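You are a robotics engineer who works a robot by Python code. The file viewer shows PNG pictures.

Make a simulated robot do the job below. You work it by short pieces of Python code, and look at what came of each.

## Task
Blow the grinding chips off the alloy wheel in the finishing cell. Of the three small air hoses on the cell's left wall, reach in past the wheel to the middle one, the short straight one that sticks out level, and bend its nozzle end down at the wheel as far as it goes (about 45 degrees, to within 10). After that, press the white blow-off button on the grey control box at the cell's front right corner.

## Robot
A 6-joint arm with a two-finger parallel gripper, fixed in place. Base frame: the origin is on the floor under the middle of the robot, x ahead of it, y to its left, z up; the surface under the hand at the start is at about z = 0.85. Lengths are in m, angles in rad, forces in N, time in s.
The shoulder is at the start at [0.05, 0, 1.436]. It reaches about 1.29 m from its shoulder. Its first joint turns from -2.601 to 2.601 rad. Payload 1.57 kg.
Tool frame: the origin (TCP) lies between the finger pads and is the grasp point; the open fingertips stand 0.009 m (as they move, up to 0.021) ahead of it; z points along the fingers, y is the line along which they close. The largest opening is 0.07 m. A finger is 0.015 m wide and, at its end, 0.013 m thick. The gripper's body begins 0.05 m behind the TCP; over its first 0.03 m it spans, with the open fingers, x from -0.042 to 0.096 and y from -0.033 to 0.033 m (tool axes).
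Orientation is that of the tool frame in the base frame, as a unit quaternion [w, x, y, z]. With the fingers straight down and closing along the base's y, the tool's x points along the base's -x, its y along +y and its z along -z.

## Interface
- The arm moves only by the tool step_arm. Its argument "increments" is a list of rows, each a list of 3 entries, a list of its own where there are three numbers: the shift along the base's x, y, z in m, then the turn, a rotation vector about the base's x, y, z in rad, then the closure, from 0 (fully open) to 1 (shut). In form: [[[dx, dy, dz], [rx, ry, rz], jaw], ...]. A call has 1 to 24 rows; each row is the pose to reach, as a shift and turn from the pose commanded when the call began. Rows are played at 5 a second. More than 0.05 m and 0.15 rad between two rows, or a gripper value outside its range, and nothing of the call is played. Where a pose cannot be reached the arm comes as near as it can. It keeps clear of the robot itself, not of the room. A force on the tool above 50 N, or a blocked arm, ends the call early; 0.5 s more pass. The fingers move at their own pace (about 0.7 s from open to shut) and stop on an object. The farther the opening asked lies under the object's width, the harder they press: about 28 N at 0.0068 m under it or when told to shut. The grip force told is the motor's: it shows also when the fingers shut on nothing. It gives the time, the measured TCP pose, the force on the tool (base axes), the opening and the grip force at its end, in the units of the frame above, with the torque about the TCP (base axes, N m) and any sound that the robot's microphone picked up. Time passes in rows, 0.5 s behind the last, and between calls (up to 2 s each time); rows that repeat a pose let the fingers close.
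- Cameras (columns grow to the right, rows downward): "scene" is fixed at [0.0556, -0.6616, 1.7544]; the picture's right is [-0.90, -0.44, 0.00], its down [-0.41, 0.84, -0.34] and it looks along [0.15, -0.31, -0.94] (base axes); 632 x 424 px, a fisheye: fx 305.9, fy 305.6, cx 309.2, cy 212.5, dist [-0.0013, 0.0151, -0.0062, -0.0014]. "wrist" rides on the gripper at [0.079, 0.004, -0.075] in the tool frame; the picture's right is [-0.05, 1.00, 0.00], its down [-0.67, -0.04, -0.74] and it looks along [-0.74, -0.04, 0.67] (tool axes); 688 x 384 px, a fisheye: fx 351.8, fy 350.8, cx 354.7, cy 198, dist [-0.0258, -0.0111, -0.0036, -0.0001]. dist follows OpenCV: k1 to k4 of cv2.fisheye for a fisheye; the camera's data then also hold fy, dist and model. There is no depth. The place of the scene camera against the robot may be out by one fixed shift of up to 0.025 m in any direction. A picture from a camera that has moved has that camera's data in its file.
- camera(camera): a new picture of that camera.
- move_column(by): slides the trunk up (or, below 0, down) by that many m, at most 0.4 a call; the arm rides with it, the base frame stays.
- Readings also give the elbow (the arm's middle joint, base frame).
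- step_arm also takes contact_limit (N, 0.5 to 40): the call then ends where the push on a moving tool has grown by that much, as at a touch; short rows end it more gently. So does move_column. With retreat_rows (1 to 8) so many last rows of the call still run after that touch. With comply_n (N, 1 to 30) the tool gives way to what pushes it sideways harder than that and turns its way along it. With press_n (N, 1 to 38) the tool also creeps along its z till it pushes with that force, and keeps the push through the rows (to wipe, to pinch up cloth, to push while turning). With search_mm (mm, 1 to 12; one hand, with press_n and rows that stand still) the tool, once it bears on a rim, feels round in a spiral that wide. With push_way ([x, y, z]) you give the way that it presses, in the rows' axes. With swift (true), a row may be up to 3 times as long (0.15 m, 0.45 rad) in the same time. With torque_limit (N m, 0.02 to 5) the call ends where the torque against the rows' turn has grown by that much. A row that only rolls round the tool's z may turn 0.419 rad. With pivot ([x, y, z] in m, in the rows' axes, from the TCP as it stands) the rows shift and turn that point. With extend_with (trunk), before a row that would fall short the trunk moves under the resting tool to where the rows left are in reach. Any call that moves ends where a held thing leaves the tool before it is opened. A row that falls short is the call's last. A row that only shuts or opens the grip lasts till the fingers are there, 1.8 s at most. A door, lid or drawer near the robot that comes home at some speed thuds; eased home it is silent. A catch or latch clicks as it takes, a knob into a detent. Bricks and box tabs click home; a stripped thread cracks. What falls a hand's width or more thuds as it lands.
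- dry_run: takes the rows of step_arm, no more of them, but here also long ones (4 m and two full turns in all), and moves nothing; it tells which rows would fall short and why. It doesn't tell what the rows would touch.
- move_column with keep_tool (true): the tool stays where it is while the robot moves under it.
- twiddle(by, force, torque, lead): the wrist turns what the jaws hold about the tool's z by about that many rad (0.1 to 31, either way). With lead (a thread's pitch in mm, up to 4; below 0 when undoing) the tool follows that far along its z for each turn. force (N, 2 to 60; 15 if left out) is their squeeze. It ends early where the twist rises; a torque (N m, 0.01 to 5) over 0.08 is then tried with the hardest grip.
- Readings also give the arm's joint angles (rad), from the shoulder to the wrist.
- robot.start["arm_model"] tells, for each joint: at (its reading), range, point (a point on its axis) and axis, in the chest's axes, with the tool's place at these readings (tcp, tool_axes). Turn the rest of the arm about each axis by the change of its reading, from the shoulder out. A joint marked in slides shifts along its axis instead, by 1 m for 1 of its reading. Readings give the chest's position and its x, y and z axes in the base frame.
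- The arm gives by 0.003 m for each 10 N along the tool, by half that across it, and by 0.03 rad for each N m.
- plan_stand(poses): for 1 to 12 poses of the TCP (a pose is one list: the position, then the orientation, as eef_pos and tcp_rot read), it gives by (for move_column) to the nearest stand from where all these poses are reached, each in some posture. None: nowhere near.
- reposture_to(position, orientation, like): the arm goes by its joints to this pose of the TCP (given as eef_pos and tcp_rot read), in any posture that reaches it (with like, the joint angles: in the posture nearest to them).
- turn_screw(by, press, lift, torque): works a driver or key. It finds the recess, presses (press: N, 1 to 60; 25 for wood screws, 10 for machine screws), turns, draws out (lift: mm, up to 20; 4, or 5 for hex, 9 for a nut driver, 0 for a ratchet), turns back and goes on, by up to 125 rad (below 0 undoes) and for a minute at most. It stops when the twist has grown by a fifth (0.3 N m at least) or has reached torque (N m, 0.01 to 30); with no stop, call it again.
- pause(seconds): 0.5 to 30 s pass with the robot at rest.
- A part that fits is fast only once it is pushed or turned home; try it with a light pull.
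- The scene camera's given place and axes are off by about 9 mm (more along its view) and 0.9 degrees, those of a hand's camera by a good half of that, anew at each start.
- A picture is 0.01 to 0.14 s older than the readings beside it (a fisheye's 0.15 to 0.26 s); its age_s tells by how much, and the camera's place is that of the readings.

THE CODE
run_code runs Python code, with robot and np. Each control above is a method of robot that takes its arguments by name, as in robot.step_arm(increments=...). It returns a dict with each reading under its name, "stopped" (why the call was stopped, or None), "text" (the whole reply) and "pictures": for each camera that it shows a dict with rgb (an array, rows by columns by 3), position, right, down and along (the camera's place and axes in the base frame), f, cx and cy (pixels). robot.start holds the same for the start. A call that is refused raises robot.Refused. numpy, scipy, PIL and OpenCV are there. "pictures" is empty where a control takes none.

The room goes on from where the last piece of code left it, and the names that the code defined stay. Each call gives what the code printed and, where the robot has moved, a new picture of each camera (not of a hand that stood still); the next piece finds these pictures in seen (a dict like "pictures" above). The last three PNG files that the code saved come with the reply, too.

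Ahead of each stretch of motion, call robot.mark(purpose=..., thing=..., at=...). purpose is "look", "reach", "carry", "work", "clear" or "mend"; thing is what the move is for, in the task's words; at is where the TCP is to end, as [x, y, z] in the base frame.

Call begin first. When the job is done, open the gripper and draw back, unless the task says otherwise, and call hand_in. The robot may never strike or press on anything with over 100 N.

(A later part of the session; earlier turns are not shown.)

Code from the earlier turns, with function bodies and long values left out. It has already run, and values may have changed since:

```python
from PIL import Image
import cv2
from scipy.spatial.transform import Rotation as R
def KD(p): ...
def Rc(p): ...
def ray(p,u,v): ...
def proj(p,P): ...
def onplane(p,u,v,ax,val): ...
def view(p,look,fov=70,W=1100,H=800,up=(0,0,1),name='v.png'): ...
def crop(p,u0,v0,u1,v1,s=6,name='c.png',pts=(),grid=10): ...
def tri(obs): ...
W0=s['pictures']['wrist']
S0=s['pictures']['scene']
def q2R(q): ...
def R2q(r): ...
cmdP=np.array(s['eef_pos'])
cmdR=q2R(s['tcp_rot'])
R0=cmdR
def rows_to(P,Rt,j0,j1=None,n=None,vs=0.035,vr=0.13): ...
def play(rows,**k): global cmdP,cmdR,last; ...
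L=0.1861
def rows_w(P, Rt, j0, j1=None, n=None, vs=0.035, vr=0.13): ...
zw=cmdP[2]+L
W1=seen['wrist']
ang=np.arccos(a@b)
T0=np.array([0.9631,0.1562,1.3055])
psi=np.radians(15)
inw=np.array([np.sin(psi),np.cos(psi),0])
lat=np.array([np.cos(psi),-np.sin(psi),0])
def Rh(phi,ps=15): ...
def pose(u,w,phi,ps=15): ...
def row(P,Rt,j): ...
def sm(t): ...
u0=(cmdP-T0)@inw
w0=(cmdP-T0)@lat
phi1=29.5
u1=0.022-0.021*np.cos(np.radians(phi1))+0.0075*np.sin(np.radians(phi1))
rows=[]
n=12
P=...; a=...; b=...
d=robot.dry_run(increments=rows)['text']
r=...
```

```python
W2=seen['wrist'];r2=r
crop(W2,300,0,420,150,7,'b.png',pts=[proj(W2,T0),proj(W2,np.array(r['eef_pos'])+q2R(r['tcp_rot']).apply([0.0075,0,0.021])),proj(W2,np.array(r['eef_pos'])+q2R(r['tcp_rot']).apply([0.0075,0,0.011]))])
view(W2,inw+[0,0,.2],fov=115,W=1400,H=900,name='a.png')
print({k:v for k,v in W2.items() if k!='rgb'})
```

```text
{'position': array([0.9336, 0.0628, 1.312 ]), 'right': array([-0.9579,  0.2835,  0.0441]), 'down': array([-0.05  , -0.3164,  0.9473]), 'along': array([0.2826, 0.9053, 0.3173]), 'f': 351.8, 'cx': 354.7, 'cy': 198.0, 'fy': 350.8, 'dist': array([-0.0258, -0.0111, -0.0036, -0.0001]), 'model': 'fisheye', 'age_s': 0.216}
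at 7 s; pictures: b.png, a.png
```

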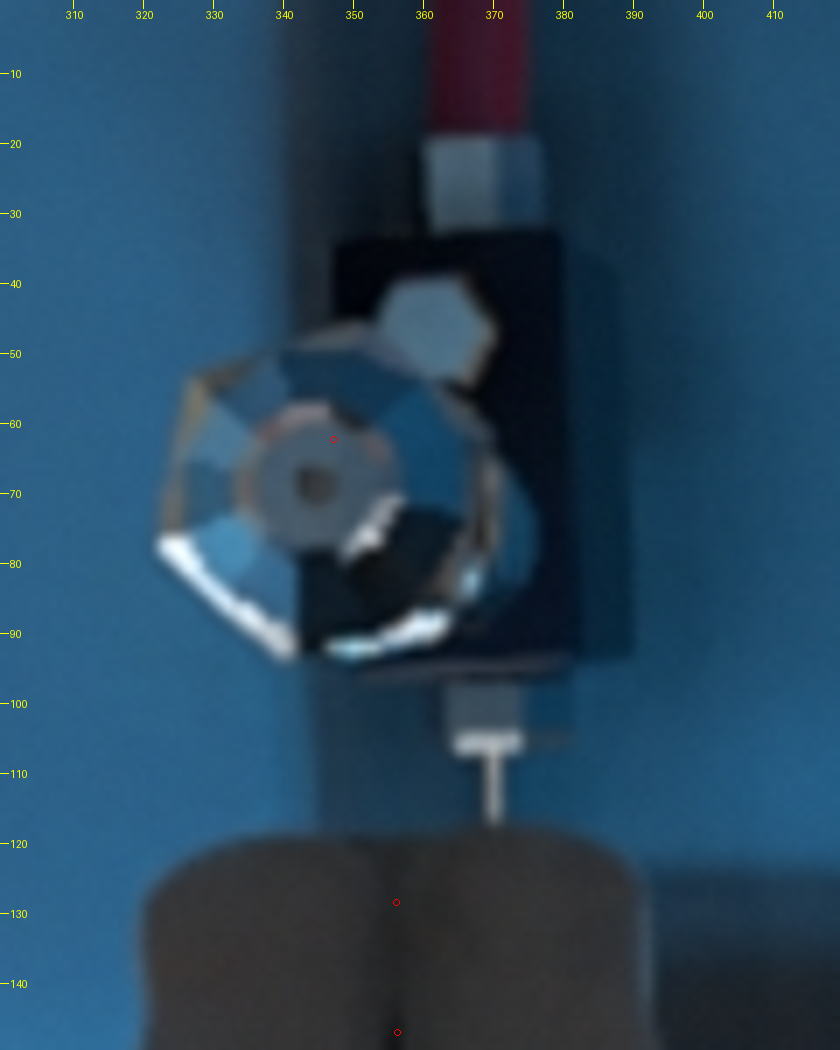

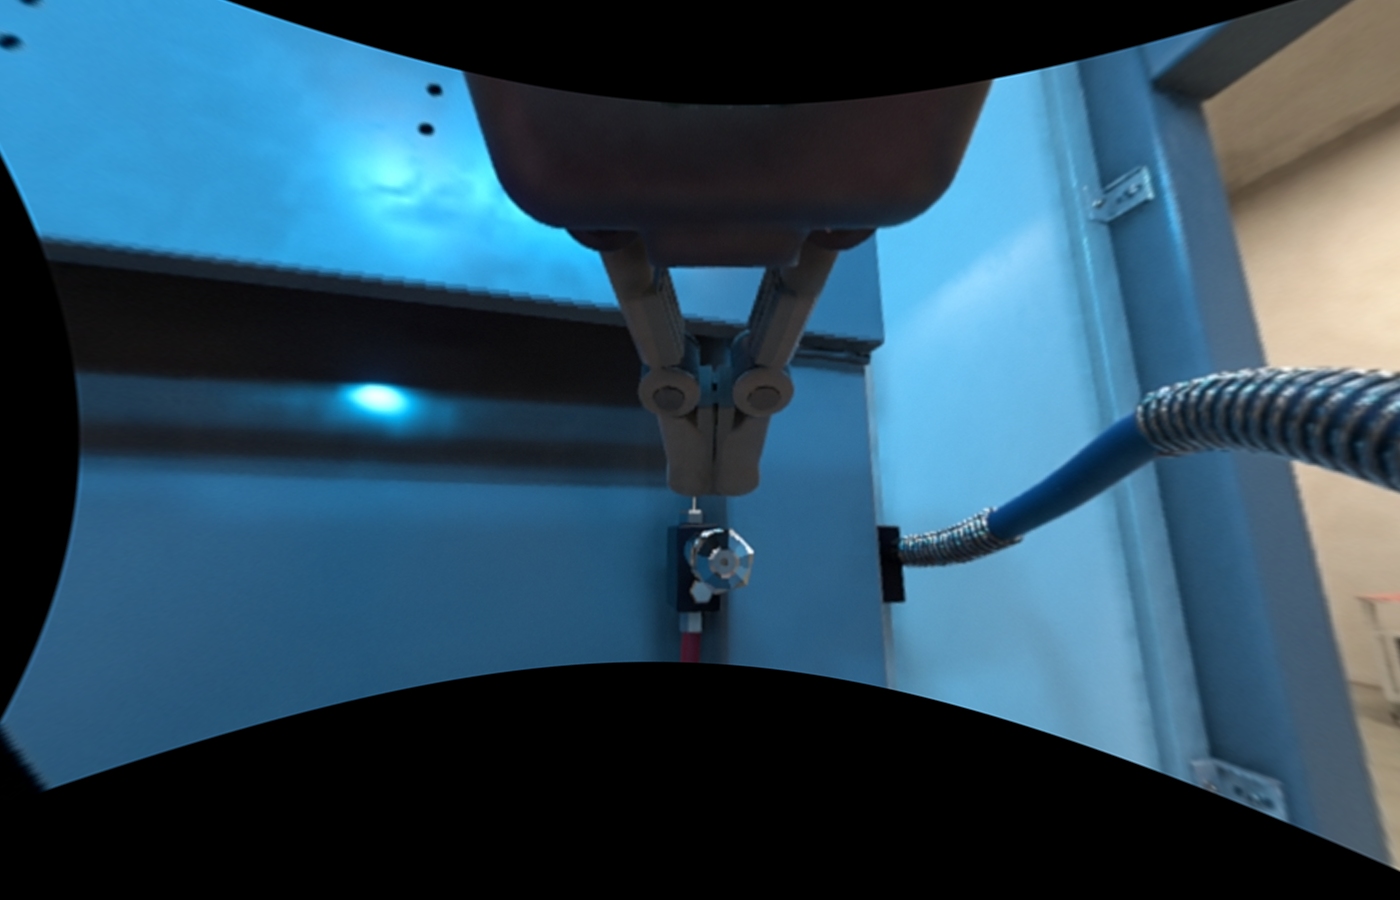

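```python
from scipy.optimize import least_squares
def blob(p,u,v,rad=5,dark=True):
    g=p['rgb'].astype(float).mean(2);u=int(round(u));v=int(round(v))
    w=g[max(0,v-rad):v+rad+1,u-rad:u+rad+1];w=(np.median(w)-w) if dark else (w-np.median(w));w=np.clip(w-0.35*w.max(),0,None)
    V,U=np.mgrid[:w.shape[0],:w.shape[1]]
    return (u-rad+(U*w).sum()/w.sum(),max(0,v-rad)+(V*w).sum()/w.sum())
def corr(p,x):
    q=dict(p);M=Rc(p);q['position']=p['position']+M@x[:3];M=M@R.from_rotvec(x[3:6]).as_matrix()
    q['right'],q['down'],q['along']=M.T;return q
tracks={'tip':[(W0,558.7,367.5),(W1,388,189),(W2,344.5,68.8)],
'elbow':[(W0,676,201),(W1,341,97)],
'plug':[(W1,341.2,162.7),(W2,361.5,46.5)],
'b1':[(W1,329.3,152),(W2,347,34.3)],'b2':[(W1,353.5,151),(W2,379.5,32.3)],
'h1':[(W1,*blob(W1,603,352)),(W2,*blob(W2,539,352,7))],'h2':[(W1,*blob(W1,600,367)),(W2,*blob(W2,531,375,7))],
'braid':[(W0,640,344.5),(W1,362,186.5)]}
holes=[blob(W0,*uv) for uv in [(266,53),(333,46),(402,44),(278,107),(338,103),(401,100),(288,153),(343,150),(399,148)]]
G=np.array([[i*.1,j*.1] for i in range(3) for j in range(3)])
def res(x):
    o=list(x[:3]/0.004)+list(x[3:6]/0.007)
    for k,t in tracks.items():
        ob=[(corr(p,x),u,v) for p,u,v in t];X,_=tri(ob)
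        for p,u,v in ob:o+=list((proj(p,X)-[u,v])/1.0)
    c,s_=np.cos(x[8]),np.sin(x[8]);P=np.c_[G@np.array([[c,s_],[-s_,c]])+x[6:8],np.full(9,0.85+x[9])]
    o+=list(((proj(corr(W0,x),P)-np.array(holes))/0.6).ravel());o.append(x[9]/0.004)
    for zt,uv in ((0.023,(355.3,121)),(0.011,(356,147))):
        o.append((proj(corr(W2,x),np.array(r2['eef_pos'])+q2R(r2['tcp_rot']).apply([0.0075,0,zt]))[0]-uv[0])/1.0)
    return np.array(o)
sol=least_squares(res,np.r_[np.zeros(6),1.05,-0.05,0,0],x_scale=0.003);XC=sol.x;print(XC,sol.cost)
for k,t in tracks.items(): print(k,tri([(corr(p,XC),u,v) for p,u,v in t]))
C2=corr(W2,XC);Rt=q2R(r2['tcp_rot'])
o=Rt.inv().apply(C2['position']-r2['eef_pos']);d=Rt.inv().apply(ray(C2,355,118.5));print('fingertip edge',o+d*(0.0075-o[0])/d[0])
print('root',tri([(corr(W1,XC),344.5,185.3),(C2,362.5,75)]))
```

```text
[ 0.0369 -0.0058  0.0025  0.4565 -0.3353  0.0314  0.7568 -0.1397 -0.1855
 -0.1001] 13819.23040984638
tip (array([0.9821, 0.1703, 1.2157]), [array([16.8, -2.2]), array([17.2, 23. ]), array([-43.9, -34.5])])
elbow (array([1.2349, 0.6546, 0.6537]), [array([1.4, 3.6]), array([ 2.1, -2.6])])
plug (array([1.2224, 0.6284, 0.8858]), [array([ 1.4, -1.6]), array([-1.1,  2. ])])
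b1 (array([1.2286, 0.5819, 0.8778]), [array([ 2.8, -2.8]), array([-2.4,  3.5])])
b2 (array([1.2219, 0.7173, 0.8007]), [array([ 2.5, -2.2]), array([-2.1,  2.9])])
h1 (array([0.8993, 0.0773, 1.3089]), [array([-0., -0.]), array([-89.3,  49.4])])
h2 (array([0.8996, 0.085 , 1.3136]), [array([-2.5, -3.5]), array([25.6, 55.7])])
braid (array([1.0388, 0.2411, 1.1623]), [array([-2.4, -6.9]), array([-2.4,  5.8])])
fingertip edge [ 0.0075 -0.1514  0.5744]
root (array([1.2048, 0.5956, 0.9703]), [array([-0.7,  1.3]), array([ 0.5, -1.5])])
at 7 s; pictures: none, as the robot has not moved
```

```python
del tracks['h1'],tracks['h2']
sol=least_squares(res,np.r_[np.zeros(6),1.05,-0.05,0,0],x_scale=0.003);XC=sol.x;print(XC,sol.cost)
for k,t in tracks.items(): print(k,tri([(corr(p,XC),u,v) for p,u,v in t]))
C2=corr(W2,XC);Rt=q2R(r2['tcp_rot'])
o=Rt.inv().apply(C2['position']-r2['eef_pos']);d=Rt.inv().apply(ray(C2,355,118.5));print('fingertip edge',o+d*(0.0075-o[0])/d[0])
print('root',tri([(corr(W1,XC),344.5,185.3),(C2,362.5,75)]))
```

```text
[ 0.0003  0.0018 -0.0031  0.0097 -0.0028  0.0105  1.0461 -0.0496 -0.0094
 -0.0047] 5.26904133410477
tip (array([0.9634, 0.1563, 1.307 ]), [array([-0.2,  0.8]), array([-0.3, -0.6]), array([0.8, 0.2])])
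elbow (array([0.9996, 0.3353, 1.208 ]), [array([0.1, 0.2]), array([ 0. , -0.1])])
plug (array([1.0006, 0.3136, 1.2817]), [array([ 0.1, -0.5]), array([-0.2,  0.7])])
b1 (array([1.013 , 0.32  , 1.2699]), [array([ 0.1, -0.2]), array([-0.1,  0.4])])
b2 (array([0.988 , 0.3216, 1.2701]), [array([ 0. , -0.1]), array([-0.1,  0.2])])
braid (array([0.9789, 0.2136, 1.306 ]), [array([0. , 0.1]), array([-0. , -0.1])])
fingertip edge [ 0.0075 -0.0001  0.0272]
root (array([0.9973, 0.2996, 1.3044]), [array([ 0.1, -0.9]), array([-0.2,  1.3])])
at 7 s; pictures: none, as the robot has not moved
```

```python
robot.mark(purpose='work',thing='nozzle end of the middle air hose',at=(cmdP+[0,0,-0.05]).tolist())
r=robot.move_column(by=-0.05,contact_limit=12);print(r['text']);r3=r
```

```text
clock: 10.0
eef_pos: [0.9638, 0.1619, 1.3021]
tcp_rot: [0.4, -0.527, 0.685, 0.306]
contact_force: [-0.1, -1.6, 0.6]
wrist_torque: [-0.01, 0.0, 0.02]
width: 0.0
gripper_force: 23.5
joint angles: [-0.005, 0.0, 0.176, 0.215, 1.04, -1.339, -1.438]
elbow: [0.8201, 0.0025, 1.3924]
trunk travel left (down, up): [-0.888, 0.082]
chest position: [0.0005, -0.0003, 1.3931]
chest axes: [[1.0, 0.0, 0.0002], [0.0, 1.0, 0.0002], [-0.0002, -0.0002, 1.0]]
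stopped: the force on the tool changed by as much as was asked; the commanded pose is now the measured one
at 10 s; pictures: scene, wrist
```

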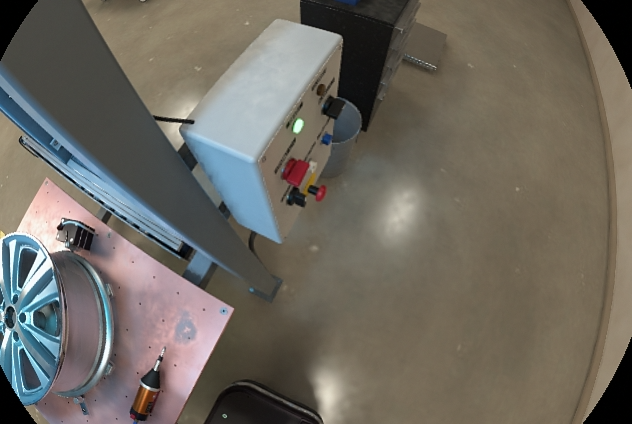

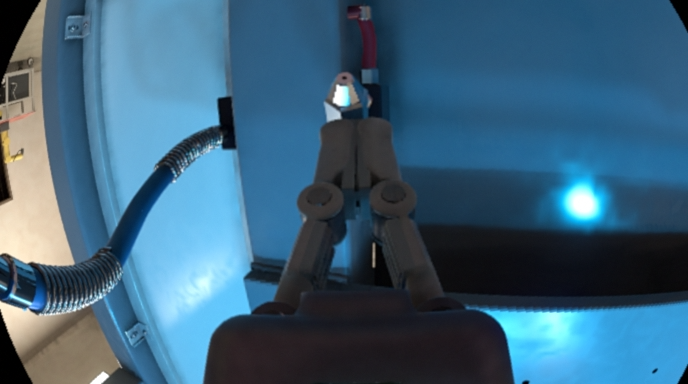

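```python
W3=seen['wrist'];C3=corr(W3,XC)
T0=np.array([0.9634,0.1563,1.307]);psi=np.radians(14);inw=np.array([np.sin(psi),np.cos(psi),0]);lat=np.array([np.cos(psi),-np.sin(psi),0])
crop(W3,310,60,400,135,12,'b.png',grid=5)
uv=blob(W3,344.5,78,3);print(uv)
d=ray(C3,*uv)
for u in (0,0.005,0.01,0.015,0.02,0.025):
    t=(u-(C3['position']-T0)@inw)/(d@inw);X=C3['position']+t*d;dz=T0[2]-X[2];th=2*np.arctan2(u,dz)
    print(u,X,'lat',(X-T0)@lat,'angle',np.degrees(th),'len',dz/max(np.sin(th),1e-6),'dist',t)
print(np.array(r3['eef_pos'])+q2R(r3['tcp_rot']).apply([0.0075,0,0.024]))
```

```text
(np.float64(343.9331196961605), np.float64(77.43528573971871))
0 [0.9641 0.1561 1.266 ] lat 0.0007606769618388821 angle 0.0 len 41036.18412610643 dist 0.1032434549090993
0.005 [0.9657 0.1609 1.2658] lat 0.0011187024621166922 angle 13.842131109861764 len 0.172168111488738 dist 0.10825864034810401
0.01 [0.9673 0.1656 1.2657] lat 0.0014767279623946097 angle 27.19344475985056 len 0.09047208138002807 dist 0.11327382578710869
0.015 [0.9688 0.1704 1.2655] lat 0.0018347534626724203 angle 39.74435221521947 len 0.06490833152570787 dist 0.11828901122611339
0.02 [0.9704 0.1752 1.2653] lat 0.0021927789629503304 angle 51.29495626478096 len 0.05337765173498599 dist 0.1233041966651181
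0.025 [0.9719 0.1799 1.2652] lat 0.0025508044632281466 angle 61.75499674949875 len 0.04746019996970272 dist 0.12831938210412278
[0.9683 0.1785 1.2837]
at 10 s; pictures: b.png
```

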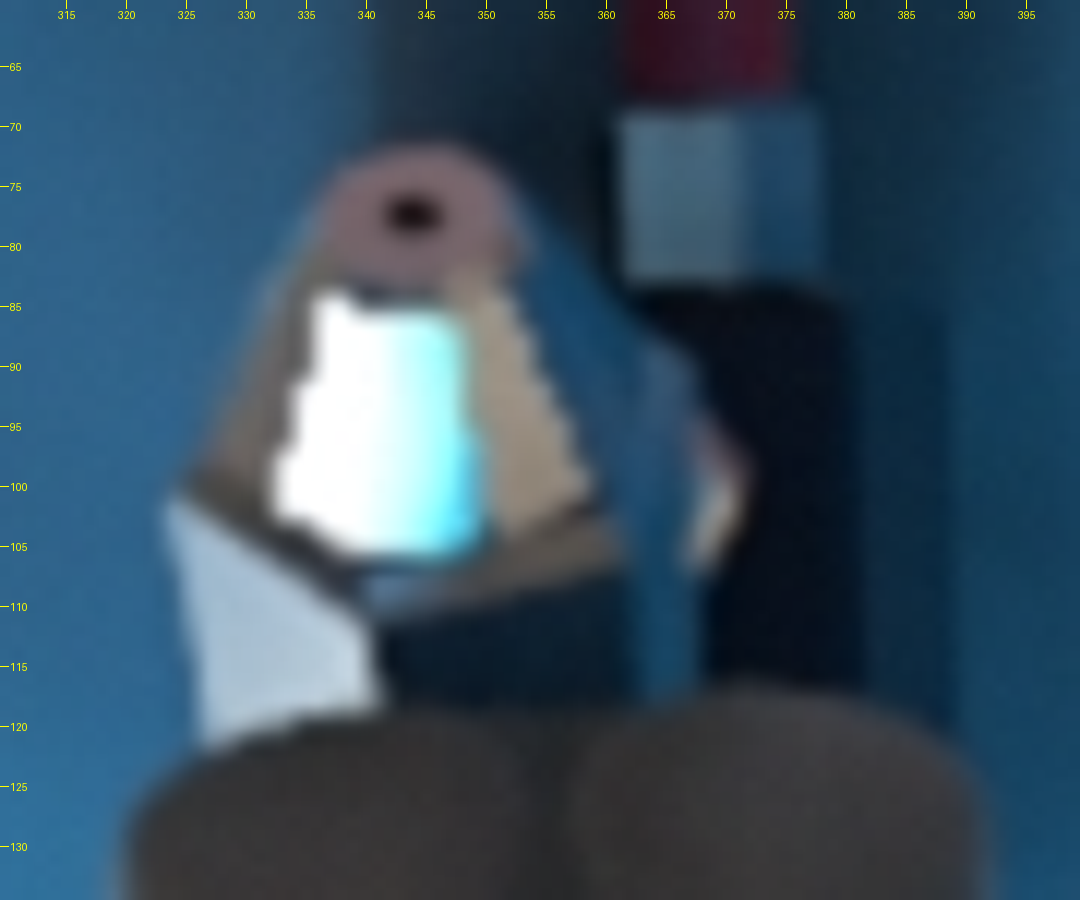

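```python
ims=[robot.camera(camera='wrist')['pictures']['wrist'] for i in range(4)]
W3b=dict(ims[-1]);W3b['rgb']=np.mean([p['rgb'] for p in ims],0).round().astype(np.uint8)
print(W3b['position'],W3['position'],blob(W3b,344,77,3))
def gam(p,g=0.65):
    q=dict(p);q['rgb']=(255*(p['rgb']/255.)**g).astype(np.uint8);return q
crop(gam(W3b),315,62,380,127,15,'a.png',grid=5)
crop(gam(W2),315,38,380,103,15,'b.png',grid=5)
crop(gam(W0),545,315,665,384,11,'c.png',grid=5)
```

```text
[0.9333 0.0613 1.2684] [0.9333 0.0613 1.2684] (np.float64(343.9375666390238), np.float64(77.44366781187063))
at 10 s; pictures: a.png, b.png, c.png
```

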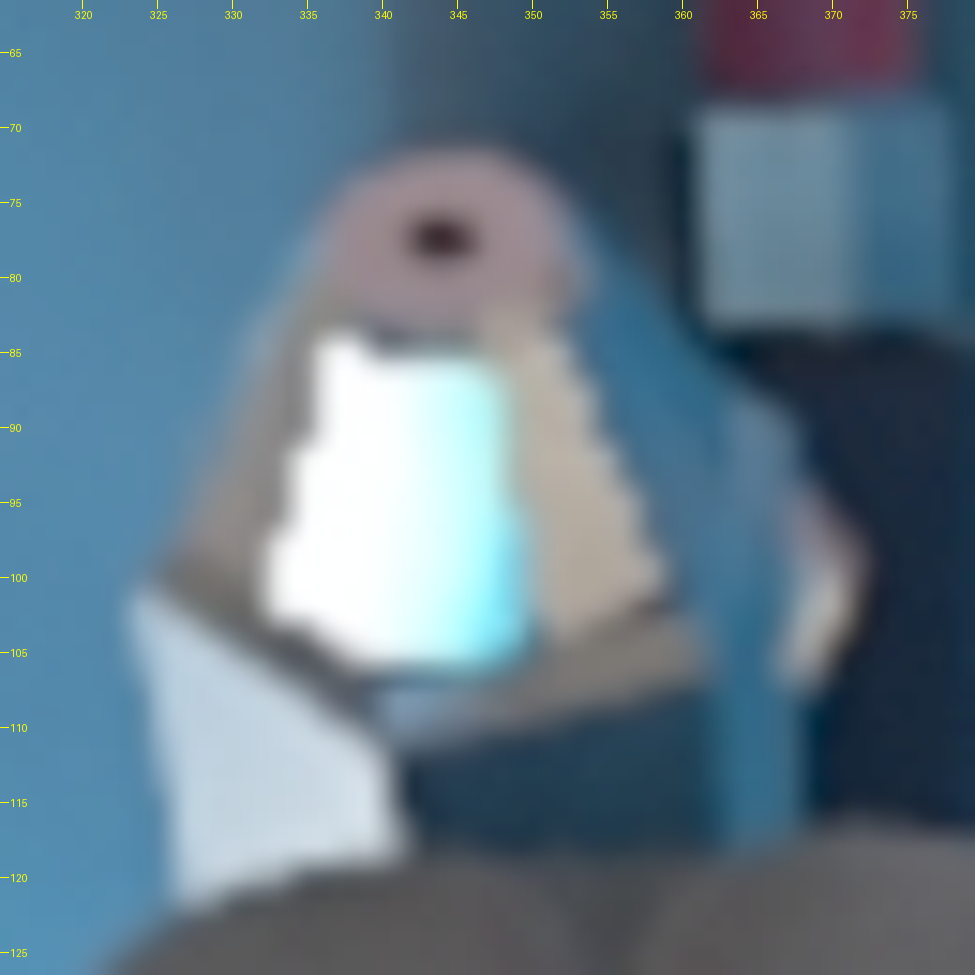

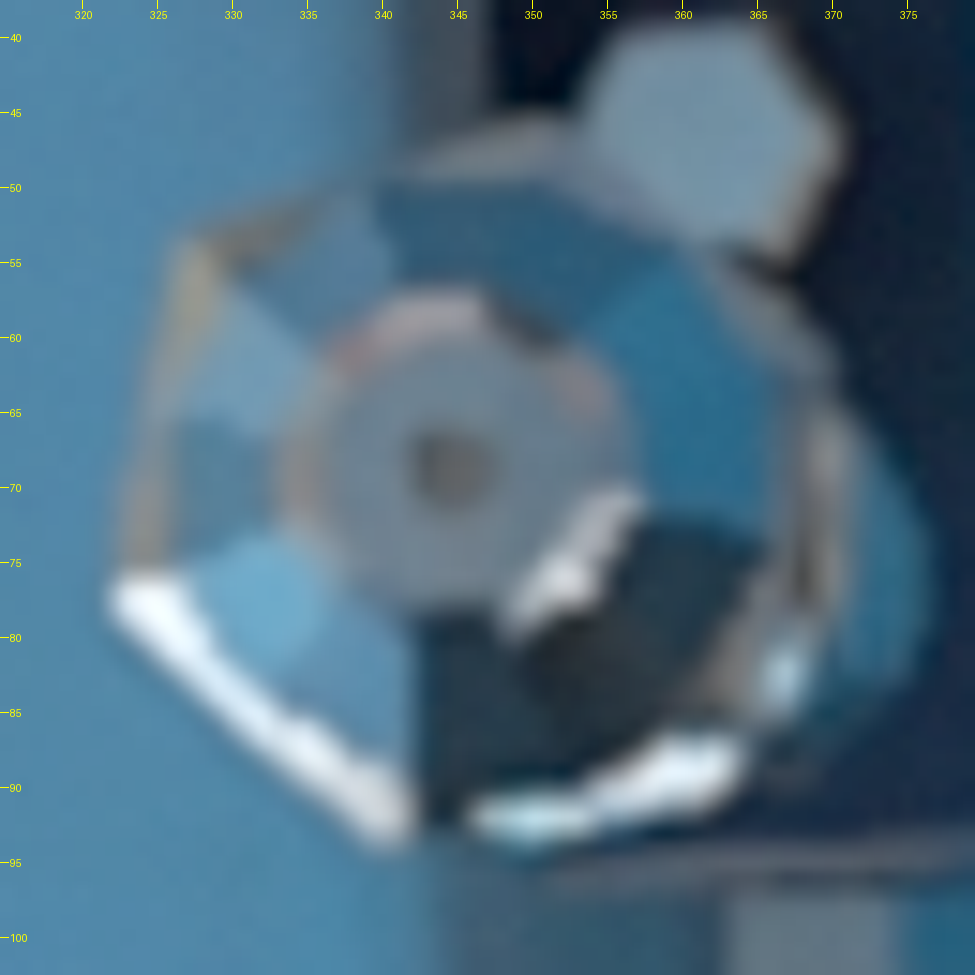

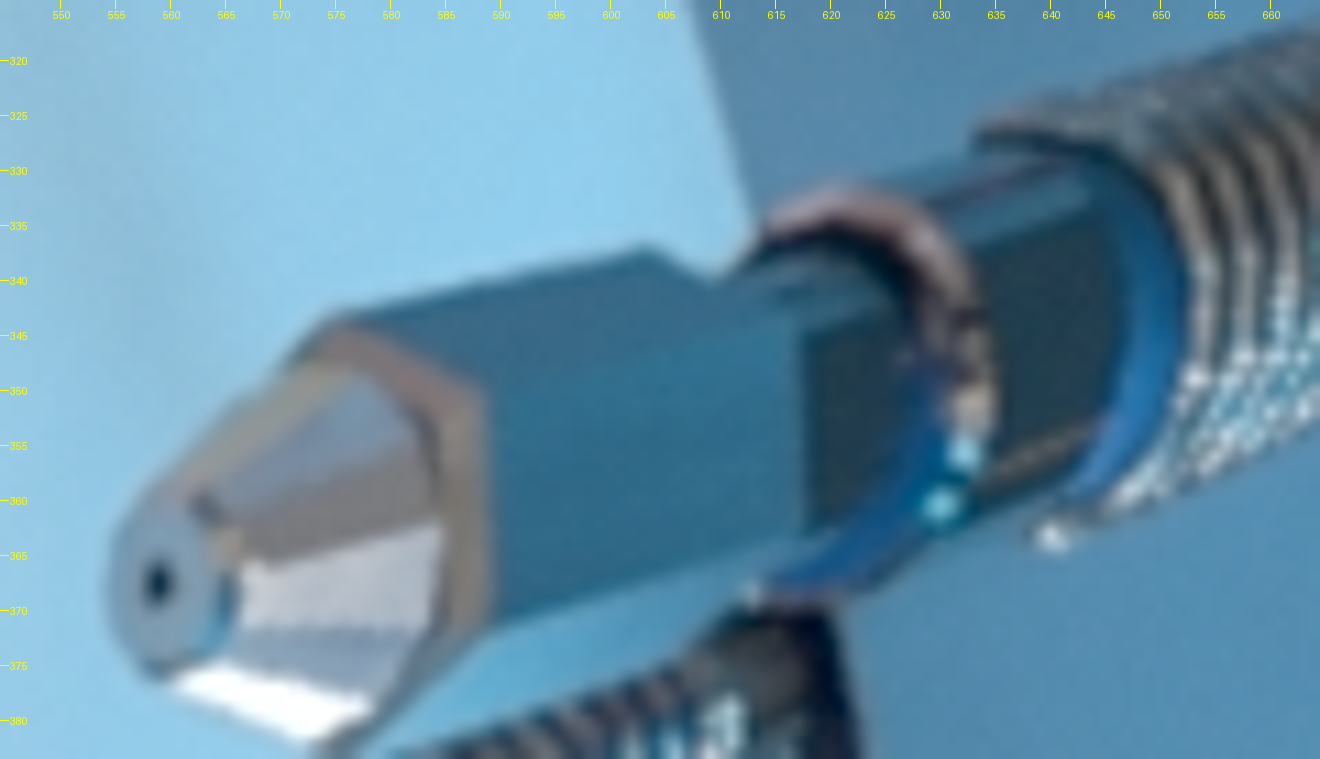

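```python
C0=corr(W0,XC);C1=corr(W1,XC)
Z=np.array([0,0,1.])
def hexp(x,k): 
    a=x[5]+k*np.pi/3
    return x[:3]+inw*x[3]+x[4]*(-Z*np.cos(a)-lat*np.sin(a))
def bend(x,P):
    H=x[:3]+inw*x[6];return H+R.from_rotvec(lat*x[7]).apply(P-H)+lat*x[8]
def res2(x):
    o=[proj(C0,x[:3])-[558.8,367.5]+x[9:11],proj(C2,x[:3])-[344.5,68.8],proj(C3,bend(x,x[:3]))-[343.9,77.4],x[9:11]/1.0]
    for k,uv in enumerate([(351,45.3),(370,61.5),(365,86.3),(340.5,94),(322,78),(326.5,53)]):o.append(proj(C2,hexp(x,k))-uv)
    for k,uv in enumerate([(575,343),(588.5,350.5),(589.3,371.7)]):o.append(proj(C0,hexp(x,k))-uv+x[9:11])
    for k,uv in enumerate([(367,89.5),(362,107),(340,111.7),(323.2,100.8)]):o.append(proj(C3,bend(x,hexp(x,k+1)))-uv)
    return np.concatenate(o)
so=least_squares(res2,np.r_[T0,0.01,0.008,0.2,0.07,0.7,0,0,0],x_scale='jac');x=so.x;XH=x
print(x,np.degrees(x[7]),so.fun.round(1));print(np.sqrt(np.diag(np.linalg.inv(so.jac.T@so.jac)))*0.5)
```

```text
[ 0.9641  0.157   1.3066  0.0093  0.0081  0.2565  0.0612  0.7378  0.0017
 -0.101  -0.1911] 42.27045635486317 [ 0.3 -0.3 -0.8 -0.8 -0.7 -0.  -0.1 -0.2  0.1  0.   0.4  0.2  0.2 -0.1
  0.3  0.2 -0.3 -0.1  0.2  0.5  0.3  0.  -0.1  0.2 -0.4  0.2  0.3  0.1
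  0.1 -0.7 -0.3  0.5  0.6  0.1]
[0.0001 0.0003 0.0001 0.0002 0.0001 0.0066 0.002  0.0304 0.0001 0.4824
 0.287 ]
at 10 s; pictures: none, as the robot has not moved
```

```python
cmdP=np.array(r3['eef_pos']);cmdR=q2R(r3['tcp_rot'])
zw=(cmdP-L*cmdR.apply([0,0,1]))[2];print(zw)
A=cmdP.copy();B=A-inw*0.07;Cc=np.array([0.86,0.04,A[2]])
rows=[];n=9
for i in range(1,n+1):
    t=sm(i/n);P=(1-t)**2*A+2*t*(1-t)*B+t*t*Cc;rows.append(row(P,cmdR,1))
d=robot.dry_run(increments=rows)['text'];print(d)
if d.startswith('every'):
    robot.mark(purpose='clear',thing='middle air hose',at=P.tolist())
    r=play(rows)
for z in (1.3,1.35,1.4,1.45):
    print(z,[onplane(S0,*uv,2,z)[:2] for uv in [(256,161),(342,36),(278,19),(180,129)]])
```

```text
1.3938523459159096
every row is in reach
clock: 12.3
eef_pos: [0.8604, 0.039, 1.3019]
tcp_rot: [0.4, -0.526, 0.685, 0.305]
contact_force: [0.1, -0.2, 0.2]
wrist_torque: [0.0, 0.02, 0.03]
width: 0.0
gripper_force: 23.3
joint angles: [0.152, 0.0, 0.131, 0.168, 1.054, -1.475, -1.518]
elbow: [0.717, -0.1047, 1.3929]
joints allow a turn about the tool's z of: [4.538, -1.396]
trunk travel left (down, up): [-0.888, 0.082]
chest position: [0.0007, -0.0002, 1.3931]
chest axes: [[1.0, 0.0, 0.0], [0.0, 1.0, 0.0], [0.0, 0.0, 1.0]]
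1.3 [array([ 0.252 , -0.8549]), array([ 0.2532, -1.241 ]), array([ 0.4259, -1.2406]), array([ 0.4292, -0.8552])]
1.35 [array([ 0.2304, -0.8336]), array([ 0.2315, -1.1772]), array([ 0.3852, -1.1769]), array([ 0.3881, -0.8339])]
1.4 [array([ 0.2088, -0.8123]), array([ 0.2097, -1.1135]), array([ 0.3444, -1.1132]), array([ 0.347 , -0.8126])]
1.45 [array([ 0.1872, -0.7911]), array([ 0.188 , -1.0497]), array([ 0.3037, -1.0495]), array([ 0.3059, -0.7913])]
at 12 s; pictures: scene, wrist
```

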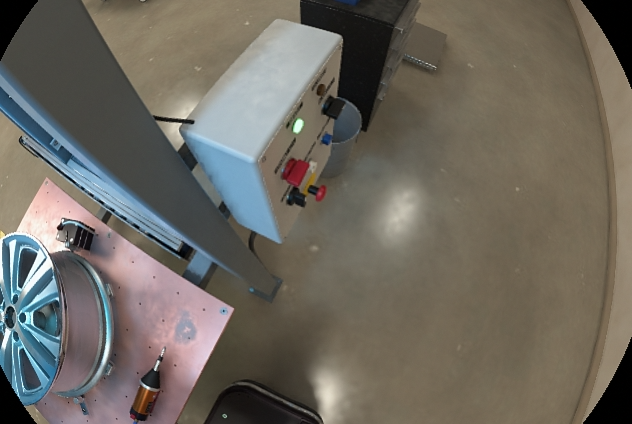

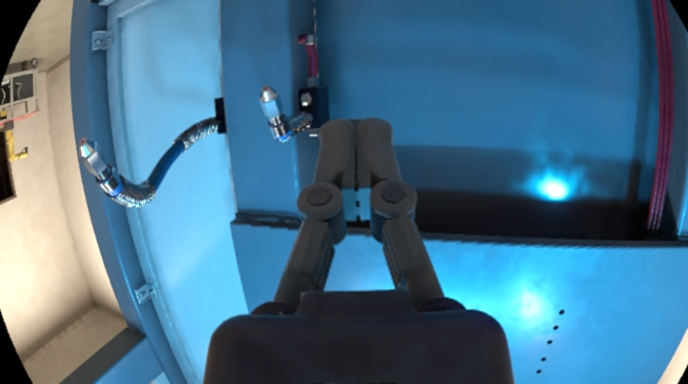

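```python
W4=seen['wrist'];C4=corr(W4,XC)
pts=[]
for th in (0,25,35,45,55):
    y=XH.copy();y[7]=np.radians(th);y[6]=0.059;y[8]=0;pts.append(proj(C4,bend(y,y[:3])))
pts.append(proj(C4,XH[:3]+inw*0.059))
crop(gam(W4,.8),235,70,335,160,10,'a.png',pts=pts)
print(pts)
uv=blob(W4,265,89,2);X,e=tri([(C3,343.9,77.4),(C4,*uv)]);print(uv,X,e,np.degrees(2*np.arctan2((X-XH[:3])@inw,XH[2]-X[2])))
print('neighbour',tri([(C1,154,120.5),(C4,84,141)]))
for xf in (0.187,0.21,0.23,0.25):
    print(xf,'btn',onplane(S0,314,166,0,xf-0.012),'top',onplane(S0,256,161,0,xf),'bot',onplane(S0,281,243,0,xf),'estop',onplane(S0,309,188,0,xf),'red',onplane(S0,287,168,0,xf),'blk',onplane(S0,290,195,0,xf),'blue',onplane(S0,328,139,0,xf-.012))
# front view of the box face
xf=0.2
Y,Zz=np.meshgrid(np.linspace(-0.78,-1.13,875),np.linspace(1.45,1.0,1125))
uv=proj(S0,np.stack([np.full_like(Y,xf),Y,Zz],-1)).astype(np.float32)
Image.fromarray(cv2.remap(S0['rgb'],uv[...,0],uv[...,1],cv2.INTER_CUBIC)).save('b.png')
```

```text
[array([266.6579, 144.5408]), array([265.5447, 110.5949]), array([266.5019,  98.5382]), array([268.1403,  88.2078]), array([270.3183,  79.9493]), array([285.233 , 133.4853])]
(np.float64(265.1185897435897), np.float64(87.81089743589743)) [0.9687 0.1701 1.2649] [array([-0.2, -1.7]), array([0.1, 0.7])] 36.76393267019306
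neighbour (array([1.0401, 0.0506, 1.2789]), [array([-1.1, -2.7]), array([0.8, 1.2])])
0.187 btn [ 0.175  -0.9273  1.2235] top [ 0.187  -0.7909  1.4504] bot [ 0.187  -0.786   1.0888] estop [ 0.187  -0.9292  1.1036] red [ 0.187  -0.8511  1.3323] blk [ 0.187  -0.8487  1.2302] blue [ 0.175  -0.993   1.2316]
0.21 btn [ 0.198  -0.9784  1.1212] top [ 0.21   -0.8135  1.3972] bot [ 0.21   -0.8077  0.9723] estop [ 0.21   -0.976   0.9897] red [ 0.21   -0.8843  1.2584] blk [ 0.21   -0.8814  1.1385] blue [ 0.198  -1.0568  1.1309]
0.23 btn [ 0.218  -1.0229  1.0323] top [ 0.23   -0.8332  1.3509] bot [ 0.23   -0.8267  0.8709] estop [ 0.23   -1.0168  0.8906] red [ 0.23   -0.9132  1.1941] blk [ 0.23   -0.9099  1.0587] blue [ 0.218  -1.1123  1.0434]
0.25 btn [ 0.238  -1.0674  0.9433] top [ 0.25   -0.8529  1.3047] bot [ 0.25   -0.8456  0.7696] estop [ 0.25   -1.0575  0.7916] red [ 0.25   -0.942   1.1299] blk [ 0.25   -0.9383  0.9789] blue [ 0.238  -1.1679  0.9558]
at 12 s; pictures: a.png, b.png
```

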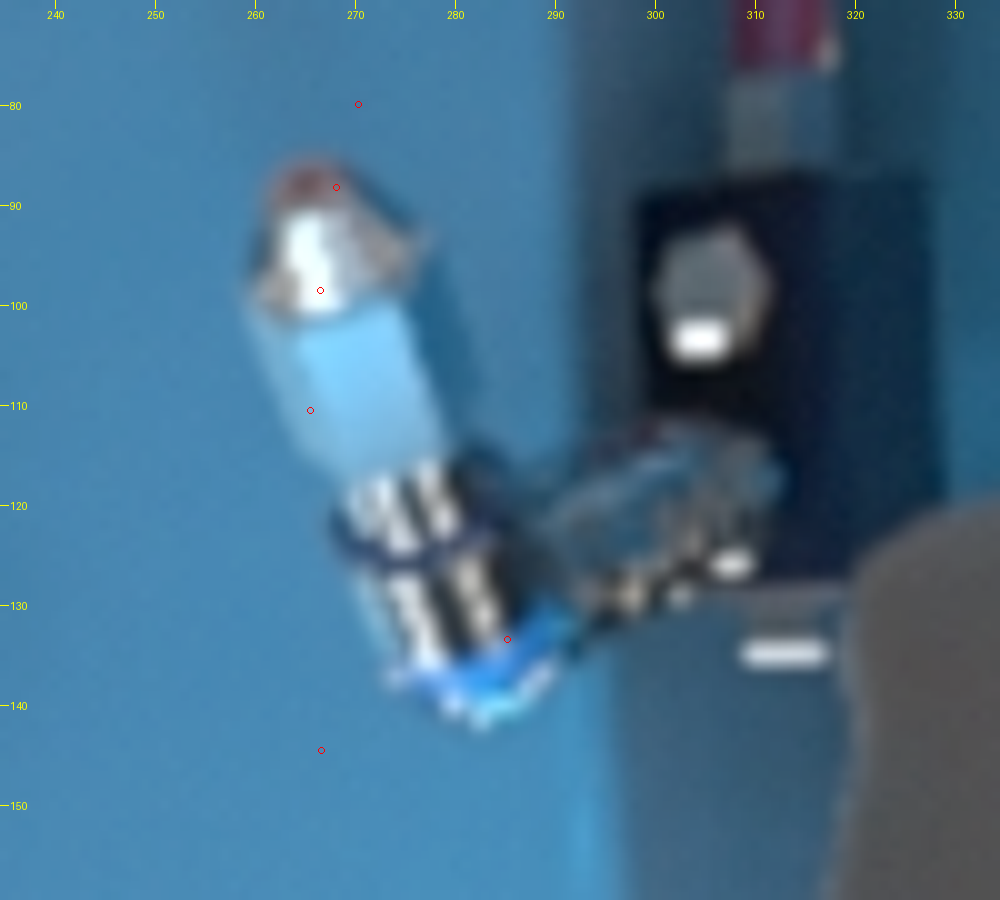

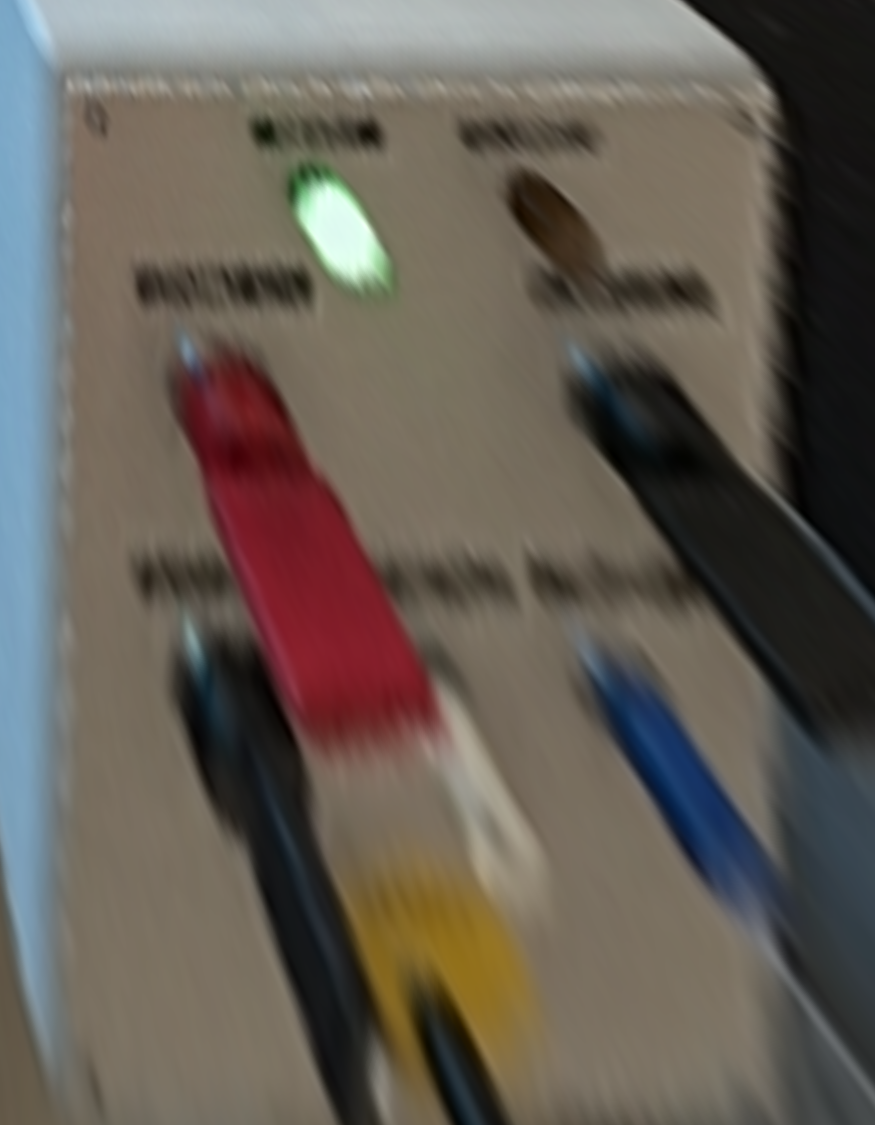

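```python
from scipy.interpolate import BSpline
w0=cmdP-L*cmdR.apply([0,0,1]);S=np.array([0.0507,0.])
y0=np.degrees(np.arctan2(w0[1],w0[0]-S[0]));r0=np.hypot(w0[1],w0[0]-S[0]);print(y0,r0)
ctrl=np.array([[y0,r0,75],[-22,0.66,62],[-36,0.53,50],[-62,0.51,28],[-88,0.51,6],[-103,0.54,0],[-104,0.75,0],[-103,0.95,0]])
k=3;m=len(ctrl);sp=BSpline(np.r_[[0]*k,np.linspace(0,1,m-k+1),[1]*k],ctrl,k)
def pp(t):
    yw,rr,hd=sp(t);Rt=Rh(29.5,90-hd)
    w=np.array([S[0]+rr*np.cos(np.radians(yw)),rr*np.sin(np.radians(yw)),zw]);return w+L*Rt.apply([0,0,1]),Rt,w
ts=np.linspace(0,1,400);PP=np.array([pp(t)[0] for t in ts]);WW=np.array([pp(t)[2] for t in ts])
sl=np.r_[0,np.cumsum(np.linalg.norm(np.diff(PP,axis=0),axis=1))];print(sl[-1]);print(np.c_[PP,WW][::33])
for nm,c in (('post',[0.293,-0.653]),('box',[0.16,-0.77]),('knob',[0.11,-0.83]),('hose3',[0.55,0.05])):
    print(nm,np.linalg.norm(PP[:,:2]-c,axis=1).min(),np.linalg.norm(WW[:,:2]-c,axis=1).min())
crop(S0,0,0,632,424,2,'a.png',pts=list(proj(S0,PP[::6]))+list(proj(S0,WW[::6])),grid=50)
def seg(s0,s1,n):
    w=np.minimum(1,np.minimum(np.arange(n)+.7,n-np.arange(n)-.3)/2.5);ss=s0+(s1-s0)*np.cumsum(w)/w.sum()
    return [row(*pp(np.interp(a,sl,ts))[:2],1) for a in ss]
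print(robot.dry_run(increments=seg(0,sl[-1],24))['text'])
```

```text
-8.624196171108052 0.7761393550130365
1.3577218747275865
[[ 0.86    0.0401  1.3022  0.8181 -0.1164  1.3939]
 [ 0.7339 -0.108   1.3022  0.6576 -0.2509  1.3939]
 [ 0.6366 -0.1855  1.3022  0.5386 -0.3145  1.3939]
 [ 0.5623 -0.2509  1.3022  0.4466 -0.3643  1.3939]
 [ 0.4945 -0.3205  1.3022  0.3628 -0.4148  1.3939]
 [ 0.4223 -0.3876  1.3022  0.2774 -0.4599  1.3939]
 [ 0.3432 -0.4427  1.3022  0.1889 -0.492   1.3939]
 [ 0.2642 -0.482   1.3022  0.1048 -0.5107  1.3939]
 [ 0.1943 -0.5077  1.3022  0.0329 -0.522   1.3939]
 [ 0.1366 -0.5384  1.3022 -0.0252 -0.5444  1.3939]
 [ 0.0878 -0.5989  1.3022 -0.0742 -0.6007  1.3939]
 [ 0.0432 -0.7128  1.3022 -0.1188 -0.7131  1.3939]
 [ 0.0023 -0.9037  1.3022 -0.1597 -0.9037  1.3939]]
post 0.16999729399338107 0.18519655337601573
box 0.12787591874378498 0.26489401097406196
knob 0.09294482256778105 0.25107354761547457
hose3 0.23924090607959622 0.3076257017862605
every row is in reach
at 12 s; pictures: scene, wrist, a.png
```

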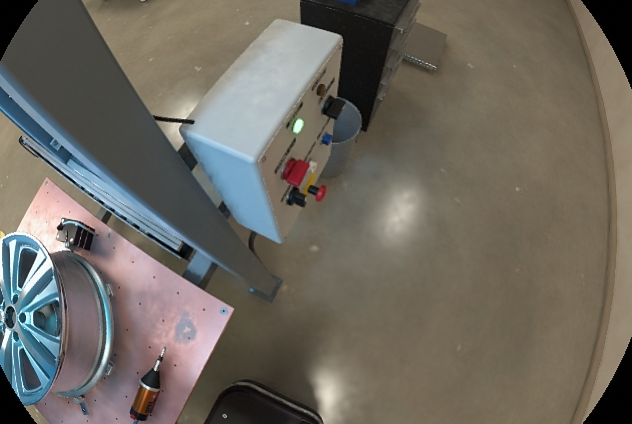

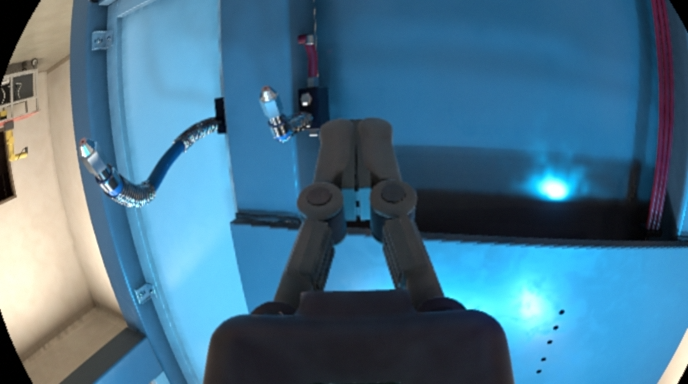

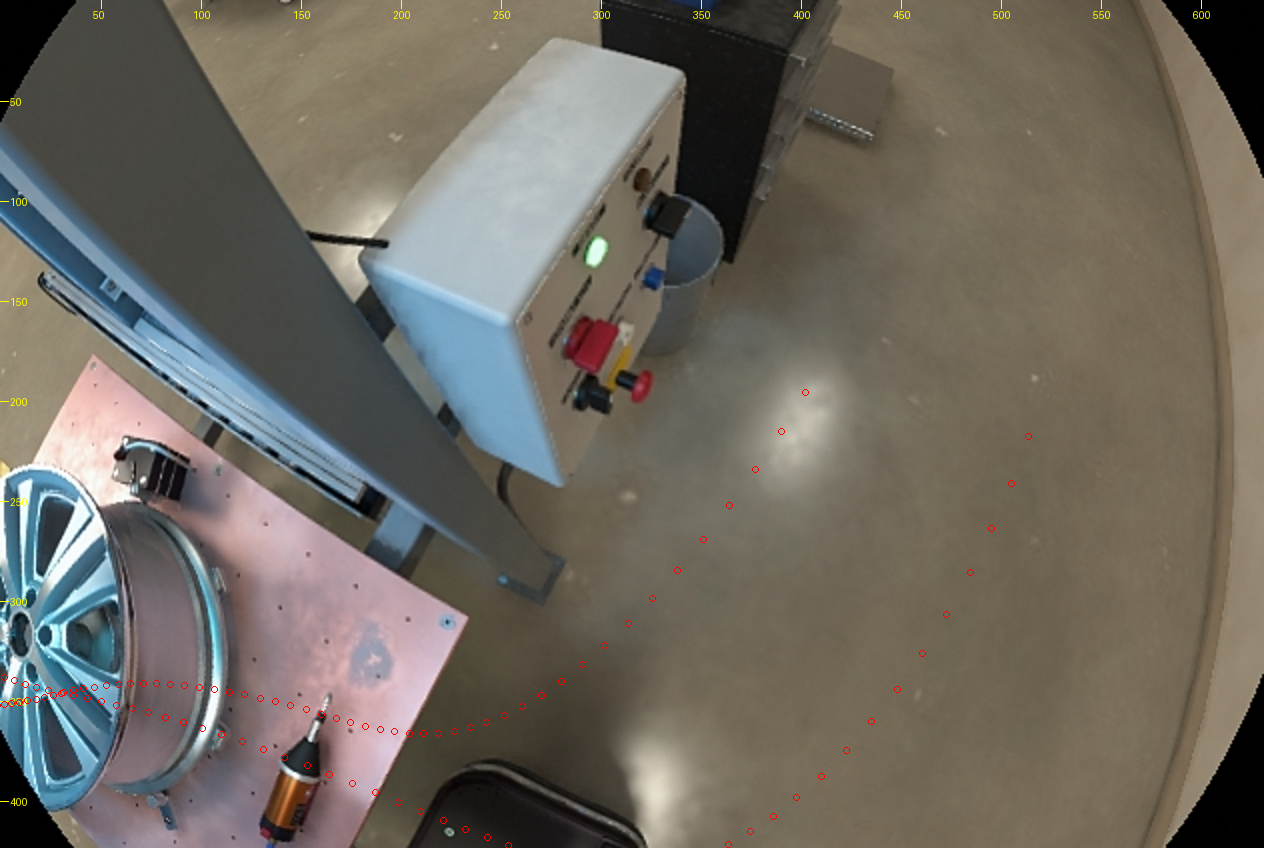

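```python
robot.mark(purpose='reach',thing='white blow-off button',at=PP[-1].tolist())
r=play(seg(0,1.02,24));r5=r
```

```text
clock: 18.0
eef_pos: [0.0892, -0.6011, 1.3022]
tcp_rot: [0.508, -0.006, 0.862, 0.003]
contact_force: [-0.5, 0.4, 0.1]
wrist_torque: [0.0, 0.0, 0.0]
width: 0.0
gripper_force: 22.8
joint angles: [1.773, 0.0, 0.056, 0.08, 1.054, -1.759, -1.677]
elbow: [-0.0547, -0.5045, 1.3928]
joints allow a turn about the tool's z of: [4.538, -1.222]
trunk travel left (down, up): [-0.888, 0.082]
chest position: [-0.0002, -0.0013, 1.3922]
chest axes: [[1.0, 0.0, 0.0003], [0.0, 1.0, 0.0], [-0.0003, 0.0, 1.0]]
at 18 s; pictures: scene, wrist
```

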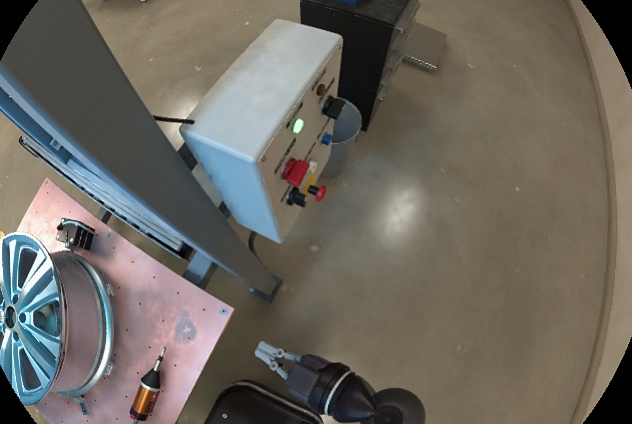

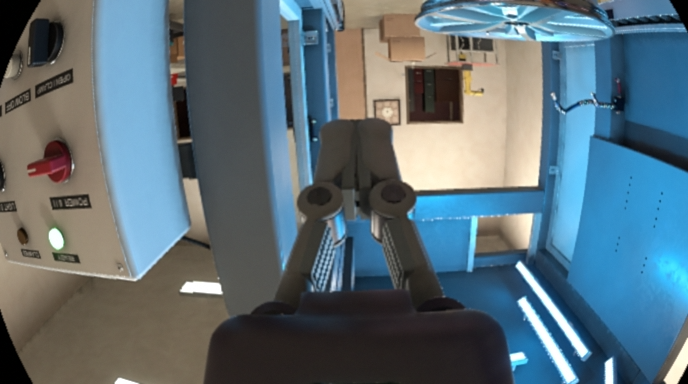

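```python
W5=seen['wrist'];S5=seen['scene'];C5=corr(W5,XC)
tipP=np.array(r5['eef_pos'])+q2R(r5['tcp_rot']).apply([0,0,0.023]);print(tipP,proj(S5,tipP),onplane(S5,258.5,347,2,tipP[2]))
print('green',tri([(C5,56,238),(S5,298.5,125.5)]))
print('screw',tri([(C5,121,266),(S5,263.5,158.5)]))
print('amber',tri([(C5,22,235),(S5,321,89)]))
print('white',tri([(C5,8,66),(S5,313,166)]))
view(W5,[.7,-.7,0.1],fov=80,W=1000,H=1000,name='a.png')
crop(gam(W5),530,60,660,150,8,'b.png')
```

```text
[ 0.1093 -0.6008  1.2911] [258.8039 338.6153] [ 0.1039 -0.5891  1.2911]
green (array([ 0.1974, -0.9067,  1.3695]), [array([-2.4,  1.2]), array([-2.1,  0.4])])
screw (array([ 0.2035, -0.8198,  1.3978]), [array([-1.5,  0.6]), array([-1.1,  0.4])])
amber (array([ 0.2   , -0.9929,  1.3692]), [array([-2.3,  1.4]), array([-2.3,  0.2])])
white (array([ 0.1887, -0.9454,  1.1819]), [array([-2.1,  0.9]), array([-1.4,  0.2])])
at 18 s; pictures: a.png, b.png
```

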